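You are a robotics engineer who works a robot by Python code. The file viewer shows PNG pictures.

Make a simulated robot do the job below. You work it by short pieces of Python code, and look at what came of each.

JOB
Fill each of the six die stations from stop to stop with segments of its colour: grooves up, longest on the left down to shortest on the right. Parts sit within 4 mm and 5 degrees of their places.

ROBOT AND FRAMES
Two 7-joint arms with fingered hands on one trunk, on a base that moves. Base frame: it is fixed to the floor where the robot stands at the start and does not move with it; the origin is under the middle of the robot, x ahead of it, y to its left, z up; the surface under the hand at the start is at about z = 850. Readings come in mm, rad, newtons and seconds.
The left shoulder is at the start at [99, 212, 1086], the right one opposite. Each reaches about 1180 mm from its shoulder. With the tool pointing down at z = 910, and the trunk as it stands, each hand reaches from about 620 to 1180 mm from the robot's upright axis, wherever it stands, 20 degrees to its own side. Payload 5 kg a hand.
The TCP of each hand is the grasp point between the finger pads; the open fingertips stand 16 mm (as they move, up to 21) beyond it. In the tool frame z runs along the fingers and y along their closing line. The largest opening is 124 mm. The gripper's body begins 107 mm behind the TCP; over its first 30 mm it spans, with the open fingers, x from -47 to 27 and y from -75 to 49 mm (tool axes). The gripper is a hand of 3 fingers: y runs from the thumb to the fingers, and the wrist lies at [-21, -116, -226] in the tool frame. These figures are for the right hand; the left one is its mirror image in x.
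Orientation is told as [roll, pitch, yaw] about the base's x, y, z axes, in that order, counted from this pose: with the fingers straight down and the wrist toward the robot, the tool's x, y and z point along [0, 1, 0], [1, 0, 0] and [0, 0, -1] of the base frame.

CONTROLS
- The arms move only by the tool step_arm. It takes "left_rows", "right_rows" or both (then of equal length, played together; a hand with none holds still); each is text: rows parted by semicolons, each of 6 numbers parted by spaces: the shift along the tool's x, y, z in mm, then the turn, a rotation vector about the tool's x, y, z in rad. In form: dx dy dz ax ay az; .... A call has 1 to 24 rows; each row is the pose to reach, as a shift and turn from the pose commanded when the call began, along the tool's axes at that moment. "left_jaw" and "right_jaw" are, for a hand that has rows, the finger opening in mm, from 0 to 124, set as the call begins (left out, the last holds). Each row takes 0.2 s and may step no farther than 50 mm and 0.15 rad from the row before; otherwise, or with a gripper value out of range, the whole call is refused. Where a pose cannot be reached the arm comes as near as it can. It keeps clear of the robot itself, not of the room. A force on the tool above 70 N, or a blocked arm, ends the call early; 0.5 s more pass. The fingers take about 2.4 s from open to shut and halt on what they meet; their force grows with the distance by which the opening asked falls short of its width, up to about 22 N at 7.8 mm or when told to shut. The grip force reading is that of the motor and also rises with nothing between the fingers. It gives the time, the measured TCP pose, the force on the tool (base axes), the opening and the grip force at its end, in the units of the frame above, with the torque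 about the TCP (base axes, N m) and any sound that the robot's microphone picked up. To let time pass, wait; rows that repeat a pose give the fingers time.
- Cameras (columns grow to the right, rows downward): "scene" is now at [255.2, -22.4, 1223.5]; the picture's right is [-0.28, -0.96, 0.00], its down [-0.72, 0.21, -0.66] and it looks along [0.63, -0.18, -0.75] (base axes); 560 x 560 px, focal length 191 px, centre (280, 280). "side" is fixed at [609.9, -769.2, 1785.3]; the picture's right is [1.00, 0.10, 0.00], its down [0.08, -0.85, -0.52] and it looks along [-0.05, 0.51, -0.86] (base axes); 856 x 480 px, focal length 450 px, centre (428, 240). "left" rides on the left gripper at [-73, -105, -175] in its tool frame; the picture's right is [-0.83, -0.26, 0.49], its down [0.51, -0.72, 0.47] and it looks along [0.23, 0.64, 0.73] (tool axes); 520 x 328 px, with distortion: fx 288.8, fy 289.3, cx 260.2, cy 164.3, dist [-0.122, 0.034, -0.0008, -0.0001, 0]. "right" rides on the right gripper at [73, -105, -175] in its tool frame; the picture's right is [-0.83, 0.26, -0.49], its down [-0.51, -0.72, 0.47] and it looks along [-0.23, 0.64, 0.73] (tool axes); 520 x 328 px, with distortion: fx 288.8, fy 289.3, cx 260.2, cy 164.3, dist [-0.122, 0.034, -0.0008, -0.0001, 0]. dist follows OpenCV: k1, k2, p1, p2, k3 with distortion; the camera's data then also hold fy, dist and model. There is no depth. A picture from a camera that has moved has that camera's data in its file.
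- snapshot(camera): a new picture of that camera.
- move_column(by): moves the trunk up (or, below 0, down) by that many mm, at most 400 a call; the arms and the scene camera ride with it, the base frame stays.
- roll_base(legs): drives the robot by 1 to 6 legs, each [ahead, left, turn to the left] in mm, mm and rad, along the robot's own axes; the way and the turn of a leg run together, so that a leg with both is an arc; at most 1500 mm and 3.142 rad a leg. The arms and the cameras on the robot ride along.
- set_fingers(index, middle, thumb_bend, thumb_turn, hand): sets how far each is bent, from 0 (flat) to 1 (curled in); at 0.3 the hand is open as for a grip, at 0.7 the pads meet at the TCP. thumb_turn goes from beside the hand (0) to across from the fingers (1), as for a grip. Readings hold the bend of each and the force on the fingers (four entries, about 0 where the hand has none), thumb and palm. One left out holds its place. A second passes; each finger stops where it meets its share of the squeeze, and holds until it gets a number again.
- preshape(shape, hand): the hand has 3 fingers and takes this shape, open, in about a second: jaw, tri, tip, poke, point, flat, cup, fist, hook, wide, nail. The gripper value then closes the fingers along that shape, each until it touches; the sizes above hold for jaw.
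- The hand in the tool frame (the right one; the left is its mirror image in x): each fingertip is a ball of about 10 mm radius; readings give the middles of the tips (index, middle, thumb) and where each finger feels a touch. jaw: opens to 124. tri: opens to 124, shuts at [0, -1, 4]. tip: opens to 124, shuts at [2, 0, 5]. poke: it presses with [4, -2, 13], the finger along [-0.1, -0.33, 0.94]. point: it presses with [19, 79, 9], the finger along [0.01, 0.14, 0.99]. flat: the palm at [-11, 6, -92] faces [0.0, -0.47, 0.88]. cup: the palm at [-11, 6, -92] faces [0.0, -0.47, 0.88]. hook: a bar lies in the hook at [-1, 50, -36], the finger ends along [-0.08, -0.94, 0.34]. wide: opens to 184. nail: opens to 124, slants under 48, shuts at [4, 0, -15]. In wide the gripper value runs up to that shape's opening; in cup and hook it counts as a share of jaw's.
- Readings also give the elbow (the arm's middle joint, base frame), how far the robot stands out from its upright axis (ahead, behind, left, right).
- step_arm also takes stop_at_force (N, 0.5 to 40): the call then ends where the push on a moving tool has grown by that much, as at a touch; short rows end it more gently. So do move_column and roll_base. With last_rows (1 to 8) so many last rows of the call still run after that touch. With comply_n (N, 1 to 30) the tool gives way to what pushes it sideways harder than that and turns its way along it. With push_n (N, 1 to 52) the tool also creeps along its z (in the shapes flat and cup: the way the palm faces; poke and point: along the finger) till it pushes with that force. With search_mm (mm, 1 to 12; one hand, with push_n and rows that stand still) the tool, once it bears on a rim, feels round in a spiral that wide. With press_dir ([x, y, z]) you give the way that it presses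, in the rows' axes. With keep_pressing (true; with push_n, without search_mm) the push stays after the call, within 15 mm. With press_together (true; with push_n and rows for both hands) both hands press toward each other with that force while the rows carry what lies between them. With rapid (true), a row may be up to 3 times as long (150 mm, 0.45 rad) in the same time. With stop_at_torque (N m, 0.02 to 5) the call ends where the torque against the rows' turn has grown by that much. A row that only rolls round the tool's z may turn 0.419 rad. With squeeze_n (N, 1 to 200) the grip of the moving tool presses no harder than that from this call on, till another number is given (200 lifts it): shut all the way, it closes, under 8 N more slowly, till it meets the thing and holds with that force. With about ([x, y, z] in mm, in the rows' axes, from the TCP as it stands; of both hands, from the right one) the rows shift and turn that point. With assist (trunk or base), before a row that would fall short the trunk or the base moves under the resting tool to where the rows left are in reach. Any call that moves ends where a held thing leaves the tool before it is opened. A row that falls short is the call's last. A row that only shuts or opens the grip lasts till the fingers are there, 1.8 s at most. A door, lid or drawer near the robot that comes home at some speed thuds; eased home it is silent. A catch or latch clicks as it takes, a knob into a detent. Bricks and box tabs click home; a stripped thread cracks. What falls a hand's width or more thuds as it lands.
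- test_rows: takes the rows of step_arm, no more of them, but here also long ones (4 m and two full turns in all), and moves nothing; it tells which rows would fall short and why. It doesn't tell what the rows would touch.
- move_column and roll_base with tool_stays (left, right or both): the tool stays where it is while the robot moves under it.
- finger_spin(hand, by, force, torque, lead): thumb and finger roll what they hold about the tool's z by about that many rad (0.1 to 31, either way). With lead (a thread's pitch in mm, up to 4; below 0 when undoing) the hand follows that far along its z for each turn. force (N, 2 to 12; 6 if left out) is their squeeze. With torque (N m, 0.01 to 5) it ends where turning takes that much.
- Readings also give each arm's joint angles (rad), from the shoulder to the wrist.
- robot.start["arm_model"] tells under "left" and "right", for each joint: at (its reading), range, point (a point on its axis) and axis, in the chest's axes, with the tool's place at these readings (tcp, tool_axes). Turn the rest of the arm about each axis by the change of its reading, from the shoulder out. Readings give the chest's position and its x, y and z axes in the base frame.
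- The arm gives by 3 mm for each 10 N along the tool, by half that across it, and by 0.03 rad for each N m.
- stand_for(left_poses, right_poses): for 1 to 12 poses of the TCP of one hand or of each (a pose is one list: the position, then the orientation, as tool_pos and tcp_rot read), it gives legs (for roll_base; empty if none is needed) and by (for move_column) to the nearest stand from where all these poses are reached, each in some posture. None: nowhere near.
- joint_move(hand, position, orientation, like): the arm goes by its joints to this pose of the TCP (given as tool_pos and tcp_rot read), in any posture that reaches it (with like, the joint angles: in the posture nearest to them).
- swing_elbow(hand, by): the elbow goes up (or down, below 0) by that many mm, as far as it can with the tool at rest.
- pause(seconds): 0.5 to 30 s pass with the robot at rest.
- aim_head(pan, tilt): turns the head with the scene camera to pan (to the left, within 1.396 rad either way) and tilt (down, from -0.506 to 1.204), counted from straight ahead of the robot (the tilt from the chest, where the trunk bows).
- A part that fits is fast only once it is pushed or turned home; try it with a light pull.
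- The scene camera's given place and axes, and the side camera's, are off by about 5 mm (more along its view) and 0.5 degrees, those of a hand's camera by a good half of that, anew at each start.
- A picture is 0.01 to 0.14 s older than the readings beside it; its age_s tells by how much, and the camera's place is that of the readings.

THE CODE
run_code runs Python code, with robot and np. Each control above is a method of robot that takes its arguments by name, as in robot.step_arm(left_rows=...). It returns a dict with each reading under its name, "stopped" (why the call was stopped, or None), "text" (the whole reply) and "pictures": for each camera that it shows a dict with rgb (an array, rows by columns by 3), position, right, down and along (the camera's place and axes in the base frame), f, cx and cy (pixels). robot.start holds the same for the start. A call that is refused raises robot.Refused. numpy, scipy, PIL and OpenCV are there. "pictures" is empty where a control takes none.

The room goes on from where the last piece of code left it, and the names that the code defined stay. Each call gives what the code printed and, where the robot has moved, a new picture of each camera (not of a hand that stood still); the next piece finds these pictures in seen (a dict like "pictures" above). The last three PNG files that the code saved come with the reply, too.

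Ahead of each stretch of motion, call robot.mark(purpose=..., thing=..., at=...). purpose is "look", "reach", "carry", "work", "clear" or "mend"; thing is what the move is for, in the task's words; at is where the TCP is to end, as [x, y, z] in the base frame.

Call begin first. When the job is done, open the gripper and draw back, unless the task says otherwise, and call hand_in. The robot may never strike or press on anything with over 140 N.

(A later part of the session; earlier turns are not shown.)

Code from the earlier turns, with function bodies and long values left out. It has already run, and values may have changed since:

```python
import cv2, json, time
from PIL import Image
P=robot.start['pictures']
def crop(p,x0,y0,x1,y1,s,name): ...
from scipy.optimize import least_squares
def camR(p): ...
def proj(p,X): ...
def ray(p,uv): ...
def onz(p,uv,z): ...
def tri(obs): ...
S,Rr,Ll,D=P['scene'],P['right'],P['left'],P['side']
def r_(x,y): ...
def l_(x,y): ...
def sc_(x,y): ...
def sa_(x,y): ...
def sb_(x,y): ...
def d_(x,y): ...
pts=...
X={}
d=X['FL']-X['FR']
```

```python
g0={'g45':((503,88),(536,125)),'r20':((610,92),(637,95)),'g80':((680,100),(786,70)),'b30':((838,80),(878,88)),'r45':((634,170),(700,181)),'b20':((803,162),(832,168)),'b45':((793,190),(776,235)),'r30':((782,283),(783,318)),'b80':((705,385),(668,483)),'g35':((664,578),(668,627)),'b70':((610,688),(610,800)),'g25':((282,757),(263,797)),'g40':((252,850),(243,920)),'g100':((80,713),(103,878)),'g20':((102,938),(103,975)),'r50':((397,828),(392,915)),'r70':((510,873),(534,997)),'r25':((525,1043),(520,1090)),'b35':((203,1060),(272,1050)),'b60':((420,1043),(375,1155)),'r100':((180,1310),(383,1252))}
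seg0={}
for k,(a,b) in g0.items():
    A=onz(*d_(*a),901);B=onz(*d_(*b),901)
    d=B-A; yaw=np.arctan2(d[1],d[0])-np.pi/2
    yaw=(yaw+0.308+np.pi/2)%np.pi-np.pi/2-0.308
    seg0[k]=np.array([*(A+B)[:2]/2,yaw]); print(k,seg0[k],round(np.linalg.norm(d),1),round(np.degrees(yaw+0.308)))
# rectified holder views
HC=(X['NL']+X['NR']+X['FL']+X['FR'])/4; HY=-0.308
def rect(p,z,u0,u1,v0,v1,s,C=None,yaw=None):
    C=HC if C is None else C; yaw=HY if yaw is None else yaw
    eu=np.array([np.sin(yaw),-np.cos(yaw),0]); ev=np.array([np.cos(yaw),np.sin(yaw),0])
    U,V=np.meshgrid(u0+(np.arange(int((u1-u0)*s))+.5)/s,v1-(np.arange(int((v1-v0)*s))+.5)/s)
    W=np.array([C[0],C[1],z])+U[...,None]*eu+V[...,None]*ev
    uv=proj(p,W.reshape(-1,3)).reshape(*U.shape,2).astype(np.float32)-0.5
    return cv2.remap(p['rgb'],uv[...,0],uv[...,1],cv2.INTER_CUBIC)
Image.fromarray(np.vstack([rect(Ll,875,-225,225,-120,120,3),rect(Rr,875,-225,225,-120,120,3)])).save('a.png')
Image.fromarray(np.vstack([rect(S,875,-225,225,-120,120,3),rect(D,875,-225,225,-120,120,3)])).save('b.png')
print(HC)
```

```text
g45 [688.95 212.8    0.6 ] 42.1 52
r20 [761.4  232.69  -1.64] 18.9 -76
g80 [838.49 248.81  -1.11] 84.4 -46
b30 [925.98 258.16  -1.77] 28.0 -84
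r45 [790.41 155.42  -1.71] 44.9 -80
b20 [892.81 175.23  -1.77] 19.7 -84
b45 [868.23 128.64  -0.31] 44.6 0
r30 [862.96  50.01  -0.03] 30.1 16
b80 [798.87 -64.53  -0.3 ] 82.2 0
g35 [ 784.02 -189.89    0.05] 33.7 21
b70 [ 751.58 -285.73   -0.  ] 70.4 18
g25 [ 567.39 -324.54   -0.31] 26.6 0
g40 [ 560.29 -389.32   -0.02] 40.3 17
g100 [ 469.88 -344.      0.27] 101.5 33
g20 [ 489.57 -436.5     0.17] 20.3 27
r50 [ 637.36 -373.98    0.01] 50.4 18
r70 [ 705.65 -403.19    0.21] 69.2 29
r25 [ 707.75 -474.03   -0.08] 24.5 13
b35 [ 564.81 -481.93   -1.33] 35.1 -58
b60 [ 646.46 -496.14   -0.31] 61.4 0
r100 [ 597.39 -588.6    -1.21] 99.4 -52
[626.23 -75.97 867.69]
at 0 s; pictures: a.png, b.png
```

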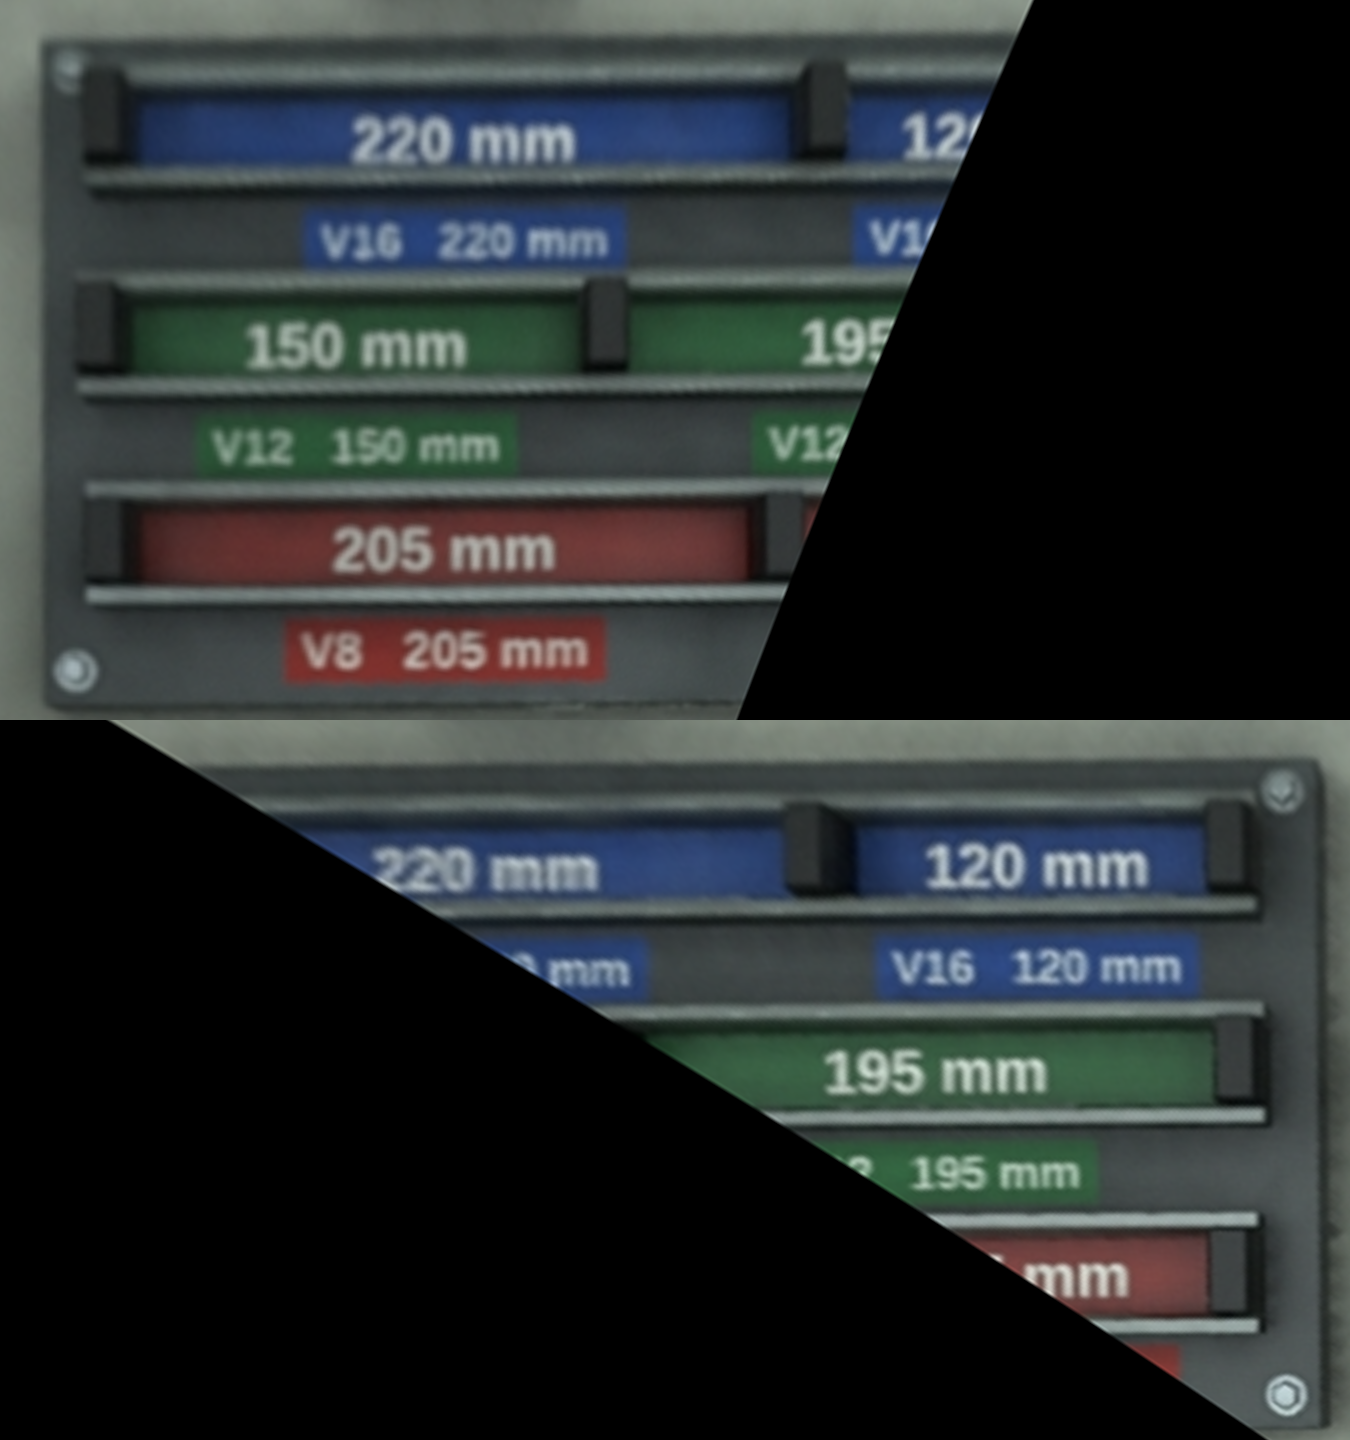

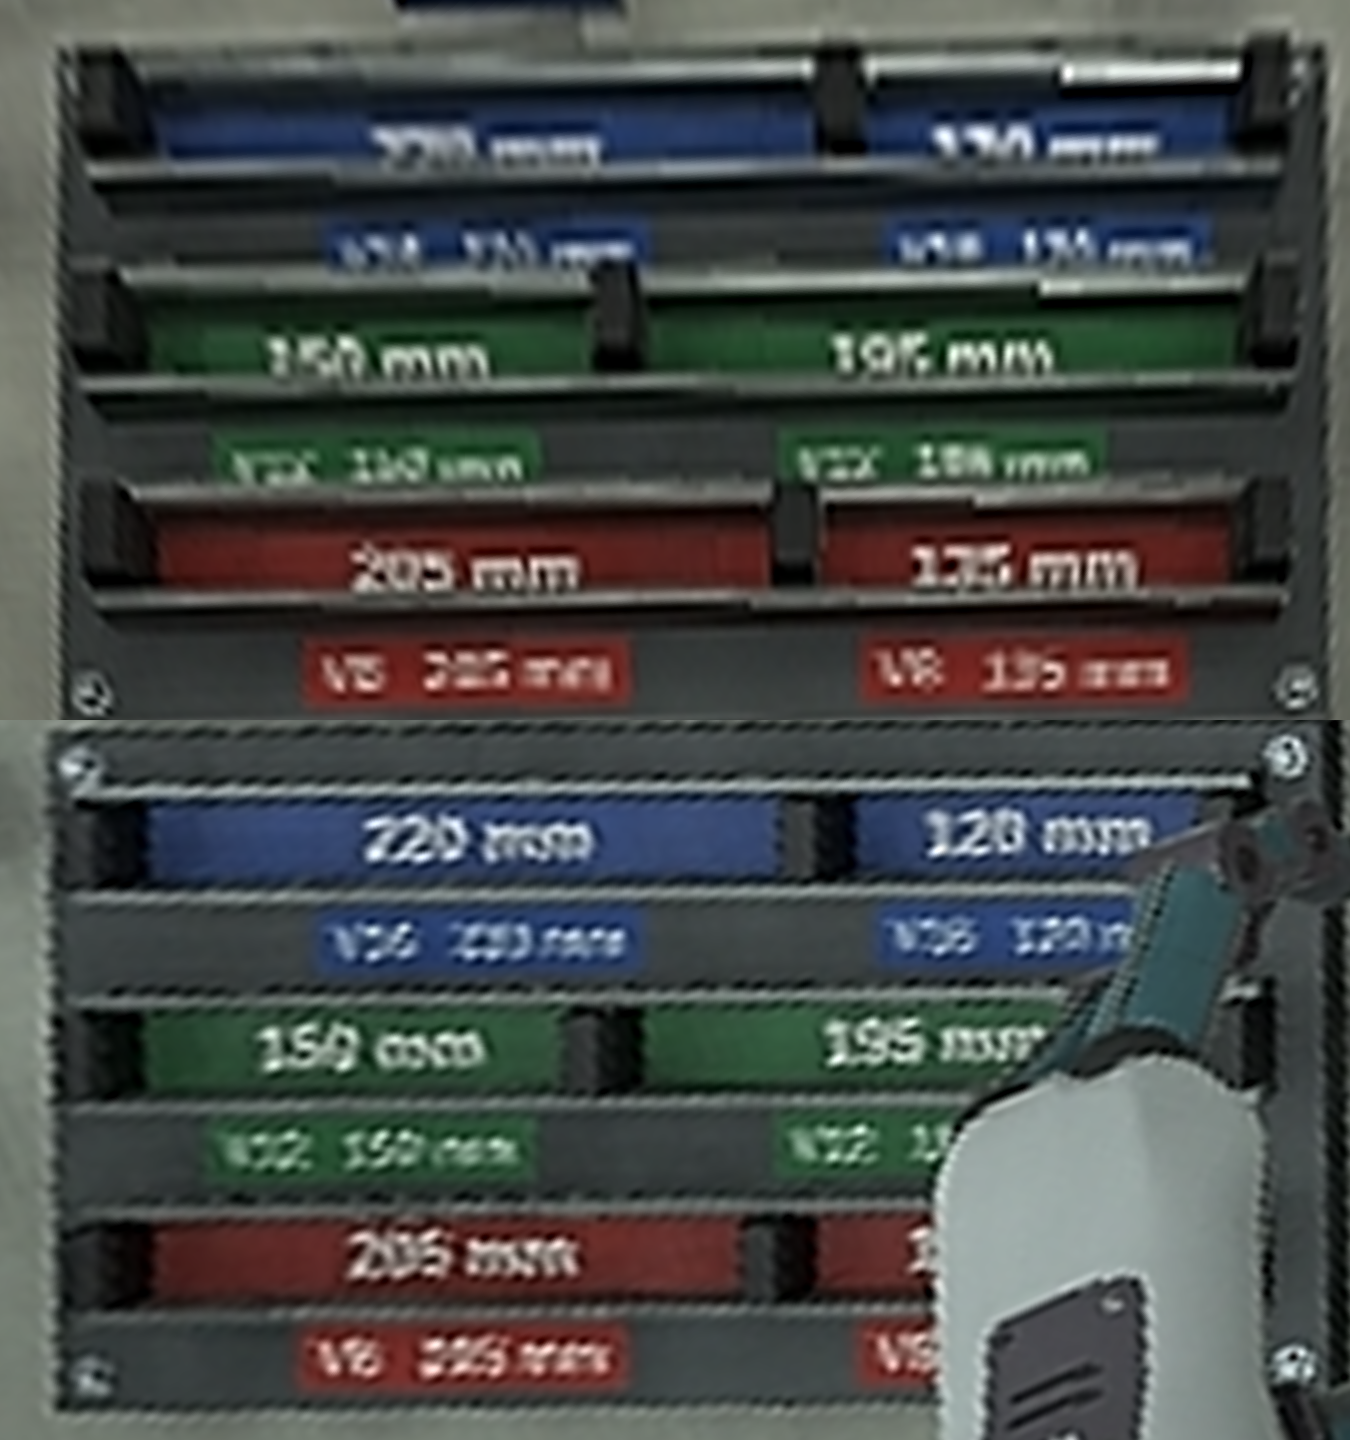

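```python
src=r'''
import numpy as np, cv2, copy
from PIL import Image
from scipy.spatial.transform import Rotation as Rot
from scipy.optimize import least_squares
from scipy.ndimage import map_coordinates
STN={'r':(205,135),'g':(150,195),'b':(220,120)}
ROWI={'r':-1,'g':0,'b':1}
GROOVE={'r':8,'g':12,'b':16}
def frame(x,y,yaw,z=0):
    # columns: u (to the right), v (away), up
    T=np.eye(4); T[:3,0]=[np.sin(yaw),-np.cos(yaw),0]; T[:3,1]=[np.cos(yaw),np.sin(yaw),0]; T[:3,3]=[x,y,z]; return T
def box_edges(lo,hi,bottom=True,top=True,vert=True):
    x0,y0,z0=lo;x1,y1,z1=hi;E=[]
    c=[(x0,y0),(x1,y0),(x1,y1),(x0,y1)]
    for i in range(4):
        a,b=c[i],c[(i+1)%4]
        if top:E.append([(*a,z1),(*b,z1)])
        if bottom:E.append([(*a,z0),(*b,z0)])
        if vert:E.append([(*a,z0),(*a,z1)])
    return E
def stations(G,c):
    a,b=STN[c]; tot=a+b+2*G['cl']+G['sw']
    u0=-tot/2+G['u0']
    return (u0,u0+a+G['cl']),(u0+a+G['cl']+G['sw'],u0+tot)
def holder_model(G):
    E=[];B=[];Wt=[]
    zp=G['zp']; z0=G['z0']
    lo,hi=(-G['pu'],G['pv0'],z0),(G['pu'],G['pv1'],zp)
    B.append((lo,hi)); e=box_edges(lo,hi,vert=False); E+=e; Wt+=[0.5]*len(e)
    for c in 'rgb':
        v=G['v0']+ROWI[c]*G['pitch']; (a0,a1),(b0,b1)=stations(G,c); sw=G['sw']
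        for s in (-1,1):
            va,vb=sorted([v+s*G['ri'],v+s*G['ro']])
            lo,hi=(a0-G['re'],va,zp),(b1+G['re'],vb,zp+G['rh'])
            B.append((lo,hi)); e=box_edges(lo,hi,bottom=False,vert=False); E+=e; Wt+=[0.5]*len(e)
        for ua,ub in ((a0-G['se'],a0),(a1,b0),(b1,b1+G['se'])):
            lo,hi=(ua,v-G['sv'],zp),(ub,v+G['sv'],zp+G['sh'])
            B.append((lo,hi)); e=box_edges(lo,hi,bottom=False,vert=False); E+=e; Wt+=[1]*len(e)
        for (p,q) in ((a0,a1),(b0,b1)):
            e=[[(p,v-G['sv'],zp),(p,v+G['sv'],zp)],[(q,v-G['sv'],zp),(q,v+G['sv'],zp)],[(p,v-G['rb'],zp),(q,v-G['rb'],zp)],[(p,v+G['rb'],zp),(q,v+G['rb'],zp)]]
            E+=e; Wt+=[1,1,.5,.5]
            m=(p+q)/2
            e=box_edges((m-G['lu'],v+G['lv0'],zp),(m+G['lu'],v+G['lv1'],zp),bottom=False,vert=False); E+=e; Wt+=[1]*4
    return np.array(E,float),B,np.array(Wt)
def seg_model(G,name):
    L=float(name[1:])/2; w=G['W']/2; H=G['H']; g=G['g'+name[0]]/2; d=G['d'+name[0]]
    E=[];Wt=[]
    for s in (-1,1):
        E+=[[(-L,s*w,H),(L,s*w,H)],[(-L,s*w,0),(L,s*w,0)],[(-L,s*g,H),(L,s*g,H)]]; Wt+=[1,.6,.3]
        E+=[[(s*L,-w,0),(s*L,w,0)]];Wt+=[.5]
        for t in (-1,1):
            E+=[[(s*L,t*w,0),(s*L,t*w,H)],[(s*L,t*w,H),(s*L,t*g,H)],[(s*L,t*g,H),(s*L,0,H-d)]]; Wt+=[1,1,.4]
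    B=[((-L,-w,0),(L,w,H-d)),((-L,-w,0),(L,-g,H)),((-L,g,0),(L,w,H)),((-L,-w,0),(L,-g/2,H-d/2)),((-L,g/2,0),(L,w,H-d/2))]
    return np.array(E,float),B,np.array(Wt)
def camR(p):
    R=np.array([p['right'],p['down'],p['along']],float)
    u,s,vt=np.linalg.svd(R); return u@vt
def cam(G,p):
    n=p['name']
    if '_R' not in p: p['_R']=camR(p)
    R=p['_R']; d=np.array([G[n+str(i)] for i in range(6)])
    return Rot.from_rotvec(d[3:]/1000).as_matrix()@R, p['position']+R.T@d[:3]
def pj(p,RC,X):
    R,C=RC
    c=(np.atleast_2d(X)-C)@R.T
    z=np.maximum(c[:,2],1e-3)
    x=c[:,0]/z; y=c[:,1]/z
    if 'dist' in p:
        k1,k2,p1,p2,k3=p['dist']; r2=np.minimum(x*x+y*y,2.0)
        d=1+k1*r2+k2*r2**2
        x,y=x*d+2*p1*x*y+p2*(r2+2*x*x), y*d+p1*(r2+2*y*y)+2*p2*x*y
    return np.c_[p['cx']+p['f']*x,p['cy']+p.get('fy',p['f'])*y]
def tf(T,X): return X@T[:3,:3].T+T[:3,3]
def obj_T(G,o,p=None):
    # o: 'holder', 't:name' on the table, 'p:name' placed, 'h:name' held
    if o=='holder': return frame(G['hx'],G['hy'],G['hyaw']/1000)
    if o[0]=='t': return frame(G[o+'x'],G[o+'y'],G[o+'a']/1000,G['z0'])
    if o[0]=='p':
        T=np.eye(4); T[:3,:3]=Rot.from_rotvec([0,0,G[o+'a']/1000]).as_matrix(); T[:3,3]=[G[o+'x'],G[o+'y'],G['zp']+G['zs']]
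        return frame(G['hx'],G['hy'],G['hyaw']/1000)@T
    if o[0]=='h':
        # in the tool frame: u=-x, v=y, up=-z ; offsets about the grip point
        A=np.eye(4); A[:3,:3]=np.diag([-1.,1,-1])
        T=np.eye(4); T[:3,:3]=Rot.from_rotvec(np.array([G[o+'rx'],G[o+'ry'],G[o+'a']])/1000).as_matrix(); T[:3,3]=[G[o+'x'],G[o+'y'],0]
        Z=np.eye(4); Z[2,3]=G[o+'z']
        return p['tool'][p['held'][o]]@A@T@Z
def obj_model(G,o): return holder_model(G) if o=='holder' else seg_model(G,o.split(':')[1])
def occluded(C,X,boxes,eps=0.6):
    occ=np.zeros(len(X),bool)
    for T,B in boxes:
        Ti=np.linalg.inv(T); c=tf(Ti,C[None])[0]; x=tf(Ti,X); d=x-c
        d=np.where(np.abs(d)<1e-9,1e-9,d)
        for lo,hi in B:
            t0=(np.array(lo)+0.15-c)/d; t1=(np.array(hi)-0.15-c)/d
            tn=np.minimum(t0,t1).max(1); tx=np.maximum(t0,t1).min(1)
            occ|=(tn<tx)&(tn<1)&(tx>0)
    return occ
def samples(G,p,objs=None,step=2.0):
    RC=cam(G,p); boxes=[]; M={}
    for o in p['objs']:
        M[o]=(obj_T(G,o,p),)+obj_model(G,o); boxes.append((M[o][0],M[o][2]))
    h,w=p['rgb'].shape[:2]; out=[]
    for oi,o in enumerate(p['objs']):
        T,E,B,Wt=M[o]
        for i,e in enumerate(E):
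            W=tf(T,e)
            if ((W-RC[1])@RC[0][2]).min()<20: continue
            uv=pj(p,RC,W); l=np.linalg.norm(uv[1]-uv[0])
            if l<2.5 or l>3000: continue
            n=max(1,int((l-2)/step)); t=(1.2+(np.arange(n)+.5)/n*(l-2.4))/l
            out.append(np.c_[np.full(n,oi),np.full(n,i),t,W[0]+t[:,None]*(W[1]-W[0]),np.tile((W[1]-W[0])/np.linalg.norm(W[1]-W[0]),(n,1)),np.full(n,Wt[i])])
    A=np.vstack(out); uv=pj(p,RC,A[:,3:6])
    ok=(uv[:,0]>3)&(uv[:,0]<w-3)&(uv[:,1]>3)&(uv[:,1]<h-3); A=A[ok];uv=uv[ok]
    ok=~occluded(RC[1],A[:,3:6],boxes); A=A[ok];uv=uv[ok]
    if p.get('mask') is not None:
        ok=~p['mask'][uv[:,1].astype(int),uv[:,0].astype(int)]; A=A[ok];uv=uv[ok]
    tg=pj(p,RC,A[:,3:6]+A[:,6:9]*.1)-uv; tg/=np.linalg.norm(tg,axis=1)[:,None]
    return A,uv,tg
from scipy.spatial import cKDTree
def measure(G,p,rng=2.0,objs=None):
    A,uv,tg=samples(G,p); nr=np.c_[-tg[:,1],tg[:,0]]
    # distance to the next parallel model edge
    tr=cKDTree(uv); pr=tr.query_pairs(4.0,output_type='ndarray'); near=np.full(len(A),9.)
    if len(pr):
        i,j=pr.T; dd=uv[j]-uv[i]
        m=((A[i,0]!=A[j,0])|(A[i,1]!=A[j,1]))&(np.abs((tg[i]*tg[j]).sum(1))>0.85)&(np.abs((dd*tg[i]).sum(1))<1.3)
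        dn=np.abs((dd*nr[i]).sum(1)); m&=dn>0.25
        np.minimum.at(near,i[m],dn[m]); np.minimum.at(near,j[m],dn[m])
    if objs is not None:
        k=np.isin(A[:,0],[p['objs'].index(o) for o in objs if o in p['objs']]); A,uv,tg,nr,near=A[k],uv[k],tg[k],nr[k],near[k]
    if len(A)==0: return None
    im=p['rgb'].astype(np.float32)
    s=np.arange(-rng-1.5,rng+1.51,.25)
    Q=uv[:,None,None,:]+s[None,:,None,None]*nr[:,None,None,:]+np.array([-1,0,1.])[None,None,:,None]*tg[:,None,None,:]-.5
    Qf=Q.reshape(len(A),-1,2).astype(np.float32)
    pf=np.concatenate([cv2.remap(im,Qf[k:k+30000,:,0],Qf[k:k+30000,:,1],cv2.INTER_CUBIC,borderMode=cv2.BORDER_REPLICATE) for k in range(0,len(A),30000)]).reshape(len(A),len(s),3,3).mean(2)
    g=np.linalg.norm(pf[:,6:]-pf[:,:-6],axis=2); sg=s[3:-3]
    pk=(g[:,1:-1]>=g[:,:-2])&(g[:,1:-1]>g[:,2:])&(np.abs(sg[1:-1])<=rng)
    sc=np.where(pk,g[:,1:-1]*np.exp(-.5*(sg[1:-1]/(rng*.7))**2),0); k=sc.argmax(1)+1; r=np.arange(len(A))
    a,b,c=g[r,k-1],g[r,k],g[r,k+1]
    off=sg[k]+.25*.5*(a-c)/np.minimum(a-2*b+c,-1e-6)
    ok=(sc.max(1)>0)&(b>10)
    wt=A[:,9]*np.clip(b/35,0,1)*np.clip((near-1)/2.2,0.08,1)
    return dict(oi=A[ok,0].astype(int),ei=A[ok,1].astype(int),t=A[ok,2],uv=(uv+off[:,None]*nr)[ok],nr=nr[ok],w=wt[ok],off=off[ok])
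def resid(G,p,m,cache):
    RC=cam(G,p); X=np.zeros((len(m['t']),3))
    for oi in np.unique(m['oi']):
        o=p['objs'][oi]
        if o not in cache: cache[o]=obj_model(G,o)[0]
        k=m['oi']==oi; e=cache[o][m['ei'][k]]
        X[k]=tf(obj_T(G,o,p),e[:,0]+m['t'][k,None]*(e[:,1]-e[:,0]))
    return ((pj(p,RC,X)-m['uv'])*m['nr']).sum(1)
def fit(G,pics,free,prior,rngs=(3,2,1.5),objs=None,extra=None,sig=1.0,verbose=True,inner=3):
    G=dict(G)
    for rng in rngs:
        ms=[(p,measure(G,p,rng,objs)) for p in pics]; ms=[(p,m) for p,m in ms if m is not None and len(m['t'])]
        w=np.concatenate([m['w']*p.get('wt',1) for p,m in ms])/sig
        def f(G):
            cache={}; return np.concatenate([resid(G,p,m,cache) for p,m in ms])
        def pri(G):
            r=[(G[k]-prior[k][0])/prior[k][1] for k in free if k in prior]
            return np.r_[r,extra(G) if extra else []]
        for it in range(inner):
            r=f(G); q=pri(G); J=np.zeros((len(r),len(free))); Jq=np.zeros((len(q),len(free)))
            for i,k in enumerate(free):
                G[k]+=.02; J[:,i]=(f(G)-r)/.02; Jq[:,i]=(pri(G)-q)/.02; G[k]-=.02
            ww=w/np.sqrt(1+(r/(rng*.3))**2)
            Jw=J*ww[:,None]; Hs=Jw.T@Jw+Jq.T@Jq+1e-6*np.eye(len(free))
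            d=np.linalg.solve(Hs,-(Jw.T@(r*ww)+Jq.T@q))
            for i,k in enumerate(free): G[k]+=d[i]
        r=f(G)
        if verbose: print('rng',rng,'n',len(r),'wmad',round(float(np.sum(np.abs(r)*w**2)/np.sum(w**2)),3))
    sd=dict(zip(free,np.sqrt(np.diag(np.linalg.inv(Hs)))))
    return G,sd
def overlay(G,p,box,s,name=None,col=(255,255,0)):
    x0,y0,x1,y1=[int(v) for v in box]
    im=cv2.resize(p['rgb'][y0:y1,x0:x1],None,fx=s,fy=s,interpolation=cv2.INTER_CUBIC)
    im=(255*(im/255.)**.8).astype(np.uint8)
    A,uv,tg=samples(G,p,step=1.5)
    for u,v in uv: cv2.circle(im,(int(((u-x0)*s-.5)*16),int(((v-y0)*s-.5)*16)),12,col,-1,cv2.LINE_AA,4)
    if name: Image.fromarray(im).save(name)
    return im
'''
open('/workdir/vis.py','w').write(src)
import sys; sys.path.insert(0,'/workdir')
import vis, importlib
from vis import *
G=dict(hx=626.2,hy=-76,hyaw=-308,z0=853.,zp=865.,zs=0.,pu=213,pv0=-112,pv1=112,v0=7,pitch=70,cl=6,sw=13,se=12,u0=0,ri=15,ro=19.5,rb=15,re=12,rh=9,sv=14.5,sh=15,lu=53,lv0=-44,lv1=-22.5,W=24,H=48,gr=8,gg=12,gb=16,dr=4,dg=6,db=8)
for n in ('scene','side','left','right'):
    for i in range(6): G[n+str(i)]=0.
for k,v in seg0.items(): G['t:'+k+'x'],G['t:'+k+'y'],G['t:'+k+'a']=v[0],v[1],v[2]*1000
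OBJ0=['holder']+['t:'+k for k in seg0]
def polymask(p,polys):
    m=np.zeros(p['rgb'].shape[:2],np.uint8)
    for q in polys: cv2.fillPoly(m,[np.array(q,np.int32)],1)
    return m>0
for k,p in P.items(): p['name']=k; p['objs']=list(OBJ0)
P['scene']['mask']=polymask(P['scene'],[[(0,0),(160,180),(135,215),(134,240),(110,245),(0,110)]])
P['side']['mask']=polymask(P['side'],[[(340,190),(400,196),(444,212),(448,235),(470,258),(470,282),(448,282),(436,262),(392,250),(388,266),(364,268),(340,240)]])
P['right']['mask']=polymask(P['right'],[[(258,150),(320,75),(520,75),(520,328),(320,328),(312,296),(278,300),(275,328),(207,328),(212,305),(224,280),(254,262),(256,245),(278,195),(280,170),(262,165)]])
P['left']['mask']=polymask(P['left'],[[(0,100),(180,70),(235,115),(260,140),(258,160),(240,175),(225,180),(250,235),(263,262),(292,275),(310,328),(0,328)]])
# first: cameras from the picked points
prior={}
for n in ('scene','side','left','right'):
    s=1 if n in('scene','side') else .6
    for i in range(6): prior[n+str(i)]=(0,s*(3 if i<2 else 5 if i==2 else 6))
camk=[n+str(i) for n in ('scene','side','left','right') for i in range(6)]
names=list(pts)
def f0(x):
    g=dict(G); g.update(zip(camk,x[:24])); r=[x[i]/prior[k][1] for i,k in enumerate(camk)]
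    for j,k in enumerate(names):
        for p,uv in pts[k]: r+=list((pj(p,cam(g,p),x[24+3*j:27+3*j])[0]-uv)/.5)
    return np.array(r)
s=least_squares(f0,np.r_[np.zeros(24),np.concatenate([X[k] for k in names])])
print(s.x[:24].reshape(4,6)); print(s.x[24:].reshape(-1,3)); print(np.abs(s.fun[24:]).max()*.5)
G.update(zip(camk,s.x[:24])); Xb=s.x[24:].reshape(-1,3)
```

```text
[[-2.92 -0.44  8.13  0.34  4.94  1.1 ]
 [-1.26 -0.16 -0.48 -1.06  3.18 -5.27]
 [ 0.24  0.83 -2.85  1.58 -0.93  0.56]
 [ 0.97 -0.3   0.98 -1.21 -1.3  -0.59]]
[[ 587.12  148.    867.75]
 [ 466.87 -237.78  868.03]
 [ 662.27 -298.34  867.87]
 [ 782.42   87.67  868.27]
 [ 795.15  -19.89  898.63]
 [ 818.13  -27.09  899.14]
 [ 794.45 -101.72  898.05]
 [ 771.59  -94.13  898.17]
 [ 772.99  -93.9   852.97]
 [ 796.09  -19.05  854.99]]
1.1912995459056788
at 0 s; pictures: none, as the robot has not moved
```

```python
c=Xb[:4].mean(0); G['hx'],G['hy']=c[:2]; d=(Xb[0]+Xb[3]-Xb[1]-Xb[2]); G['hyaw']=1000*(np.arctan2(d[1],d[0])-np.pi/2); G['H']=45; G['z0']=853.5; G['zp']=865.5
def c2(p):
    R,C=cam(G,p); q=dict(p); q.update(position=C,right=R[0],down=R[1],along=R[2]); q.pop('_R',None); return q
Dc=c2(D)
for k,(a,b) in g0.items():
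    A=onz(Dc,d_(*a)[1],898.5);B=onz(Dc,d_(*b)[1],898.5)
    G['t:'+k+'x'],G['t:'+k+'y']=(A+B)[:2]/2
print(G['hx'],G['hy'],G['hyaw'])
overlay(G,P['left'],(200,20,520,328),4,'a.png'); overlay(G,P['right'],(0,0,320,328),4,'b.png'); overlay(G,P['scene'],(120,195,470,315),5,'c.png');
```

```text
624.6703919231587 -75.11316039513672 -301.95665033047516
at 0 s; pictures: a.png, b.png, c.png
```

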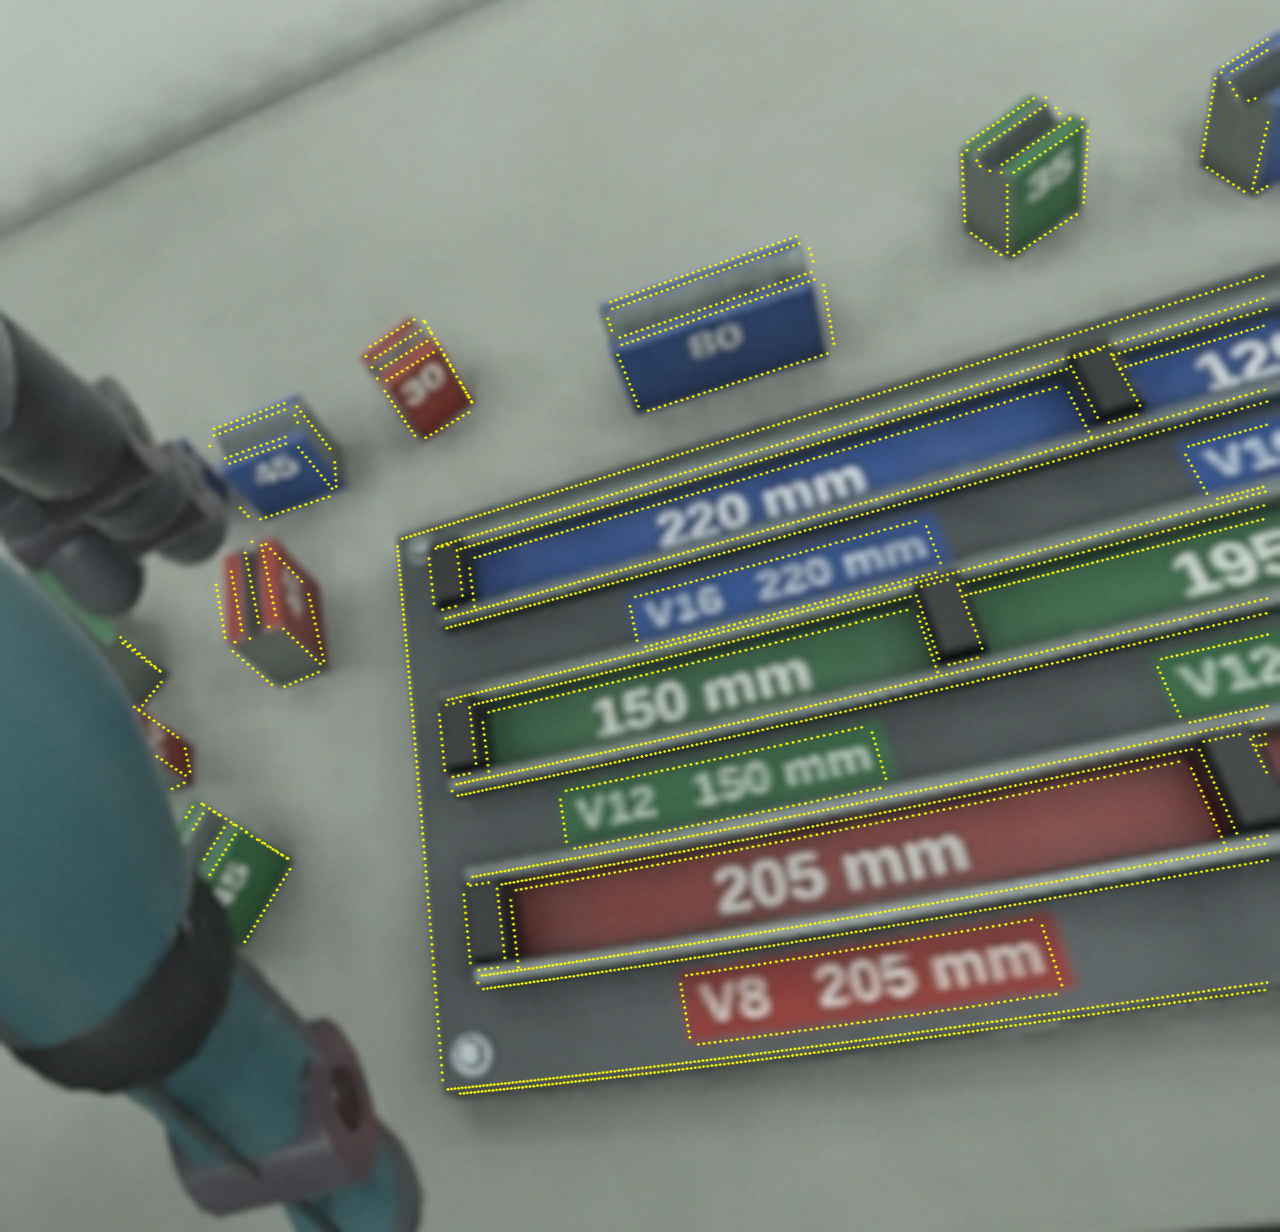

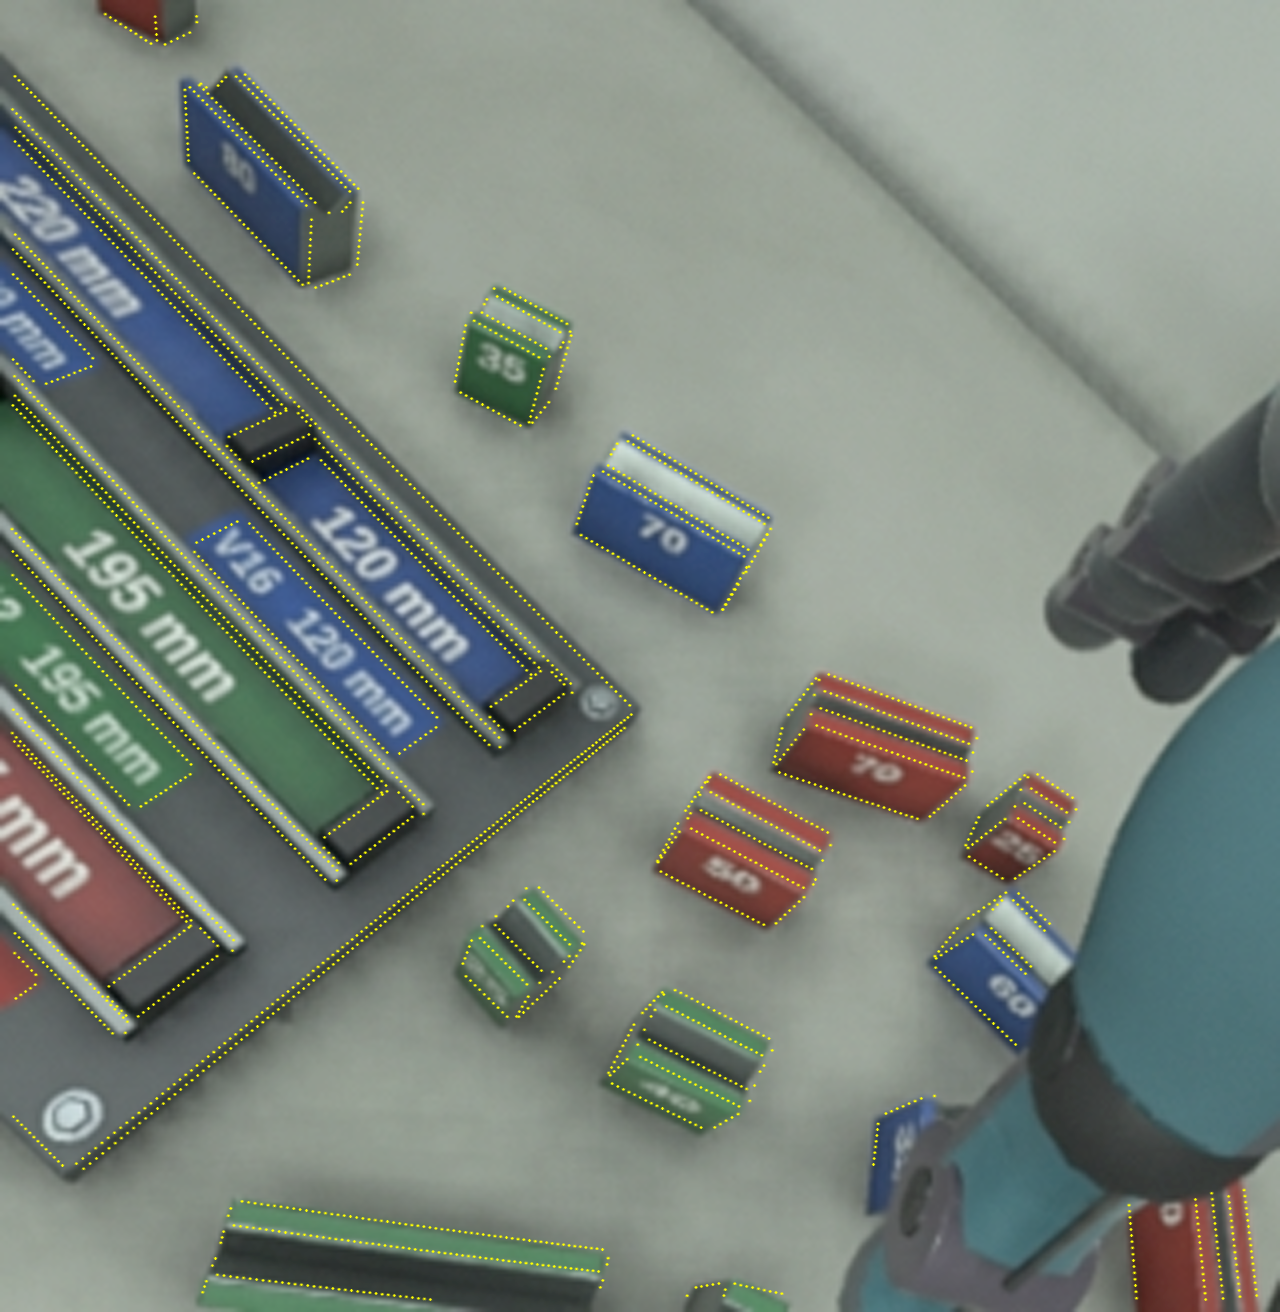

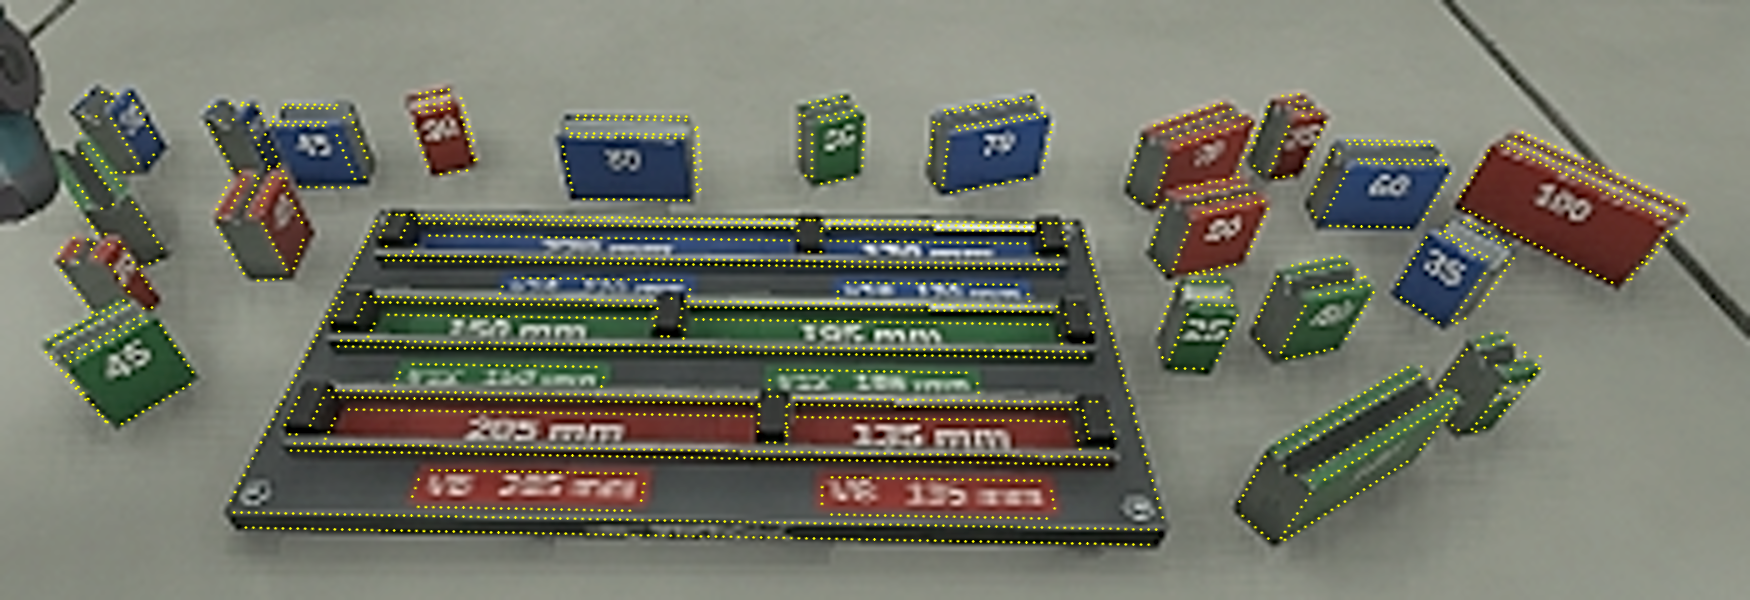

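```python
geo=['hx','hy','hyaw','z0','zp','pu','pv0','pv1','pitch','cl','sw','se','ri','ro','rb','re','rh','sv','sh','lu','lv0','lv1','W','H','gr','gg','gb','dr','dg','db']
segk=lambda o:[o+'x',o+'y',o+'a']
allseg=[k for n in seg0 for k in segk('t:'+n)]
for k in geo:
    if k not in('hx','hy','hyaw'): prior[k]=(G[k],3)
prior['z0']=(852,4); prior['zp']=(865,6)
t=time.time()
G,sd=fit(G,list(P.values()),camk+geo+allseg,prior,rngs=(2.5,2,1.5,1.2),inner=2)
print(time.time()-t)
print({k:(round(G[k],2),round(sd[k],2)) for k in geo})
print(np.array([G[k] for k in camk]).reshape(4,6)); print(np.array([sd[k] for k in camk]).reshape(4,6))
def toH(x):
    return tf(np.linalg.inv(obj_T(G,'holder')),np.atleast_2d(x))[0]
for n in seg0:
    o='t:'+n; print(n,np.array([G[k] for k in segk(o)]),np.array([sd[k] for k in segk(o)]),toH([G[o+'x'],G[o+'y'],0])[:2],round(np.degrees((G[o+'a']-G['hyaw'])/1000),1))
overlay(G,P['left'],(200,20,520,328),4,'a.png'); overlay(G,P['right'],(0,0,320,328),4,'b.png'); overlay(G,P['side'],(360,80,600,430),4,'c.png');
```

```text
rng 2.5 n 10889 wmad 0.521
rng 2 n 10855 wmad 0.376
rng 1.5 n 10801 wmad 0.315
rng 1.2 n 10055 wmad 0.236
17.172365427017212
{'hx': (np.float64(624.81), np.float64(1.66)), 'hy': (np.float64(-74.08), np.float64(1.35)), 'hyaw': (np.float64(-301.34), np.float64(2.14)), 'z0': (np.float64(850.84), np.float64(1.75)), 'zp': (np.float64(862.33), np.float64(1.73)), 'pu': (np.float64(215.6), np.float64(0.69)), 'pv0': (np.float64(-113.44), np.float64(0.72)), 'pv1': (np.float64(116.9), np.float64(0.47)), 'pitch': (np.float64(70.1), np.float64(0.2)), 'cl': (np.float64(6.61), np.float64(0.58)), 'sw': (np.float64(12.81), np.float64(0.44)), 'se': (np.float64(11.15), np.float64(0.34)), 'ri': (np.float64(17.4), np.float64(0.13)), 'ro': (np.float64(17.46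), np.float64(0.12)), 'rb': (np.float64(16.22), np.float64(0.37)), 're': (np.float64(11.97), np.float64(3.0)), 'rh': (np.float64(11.33), np.float64(0.48)), 'sv': (np.float64(15.81), np.float64(0.26)), 'sh': (np.float64(20.26), np.float64(0.52)), 'lu': (np.float64(53.95), np.float64(0.4)), 'lv0': (np.float64(-43.49), np.float64(0.24)), 'lv1': (np.float64(-20.53), np.float64(0.28)), 'W': (np.float64(26.16), np.float64(0.18)), 'H': (np.float64(43.97), np.float64(0.38)), 'gr': (np.float64(7.11), np.float64(0.95)), 'gg': (np.float64(11.04), np.float64(0.71)), 'gb': (np.float64(15.27), np.float64(1.34)), 'dr': (np.float64(4.02), np.float64(2.95)), 'dg': (np.float64(5.94), np.float64(2.67)), 'db': (np.float64(8.13), np.float64(2.58))}
[[-4.    0.21  6.09  1.75  4.05  1.76]
 [-1.81  1.82 -1.07 -1.44  2.21 -4.77]
 [-0.71  0.43 -3.89  3.62  1.59 -1.83]
 [ 1.15 -0.1   1.7  -1.56 -1.49  0.31]]
[[1.67 1.67 1.74 2.63 2.25 1.7 ]
 [2.36 2.13 2.7  1.94 2.28 2.47]
 [1.41 1.37 1.71 2.32 2.3  1.9 ]
 [1.37 1.31 1.69 2.2  2.4  1.75]]
g45 [688.53 219.63 627.26] [ 1.96  1.8  27.53] [-299.39  -26.32] 53.2
r20 [  759.39   237.66 -1817.27] [ 2.26  2.01 55.86] [-337.64   36.  ] -86.9
g80 [  838.15   252.92 -1114.6 ] [ 2.3   2.14 21.47] [-375.59  106.68] -46.6
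b30 [  924.12   258.78 -1887.45] [ 2.54  2.42 55.09] [-406.7   187.03] -90.9
r45 [  788.68   157.78 -1801.15] [ 2.07  1.76 20.66] [-270.05   87.67] -85.9
b20 [  889.56   179.51 -1931.74] [ 2.68  2.28 83.89] [-320.74  177.56] -93.4
b45 [ 867.7   128.22 -229.61] [ 2.26  1.83 35.17] [-265.27  171.91] 4.1
r30 [863.54  54.9  142.74] [ 2.12  1.72 36.14] [-194.02  189.69] 25.4
b80 [ 797.66  -59.25 -324.62] [1.91 1.54 8.22] [-65.46 160.66] -1.3
g35 [ 782.56 -188.09  145.  ] [ 1.86  1.48 22.83] [ 62.05 184.48] 25.6
b70 [ 749.07 -284.02   36.53] [ 1.82  1.47 14.26] [163.6  180.98] 19.4
g25 [ 560.93 -322.18 -381.5 ] [ 1.6   1.38 31.66] [255.88  12.64] -4.6
g40 [ 554.62 -386.85   -7.41] [ 1.62  1.45 20.19] [319.51  25.8 ] 16.8
g100 [ 463.75 -341.6   259.11] [1.57 1.38 5.79] [303.27 -74.4 ] 32.1
g20 [ 483.41 -435.1   -15.86] [ 1.65  1.56 49.97] [386.72 -27.88] 16.4
r50 [ 633.17 -372.56    6.4 ] [ 1.67  1.47 15.54] [282.55  96.57] 17.6
r70 [ 702.05 -402.17  212.14] [ 1.78  1.53 11.27] [290.38 171.14] 29.4
r25 [ 703.11 -474.24  -56.22] [ 1.85  1.66 42.55] [358.89 193.54] 14.0
b35 [  560.03  -481.79 -1300.  ] [ 1.75  1.61 40.07] [408.56  59.15] -57.2
b60 [ 641.69 -494.77 -338.66] [ 1.78  1.64 20.82] [396.73 140.98] -2.1
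r100 [  591.98  -589.14 -1194.32] [1.85 1.74 9.5 ] [501.6  121.52] -51.2
at 0 s; pictures: a.png, b.png, c.png
```

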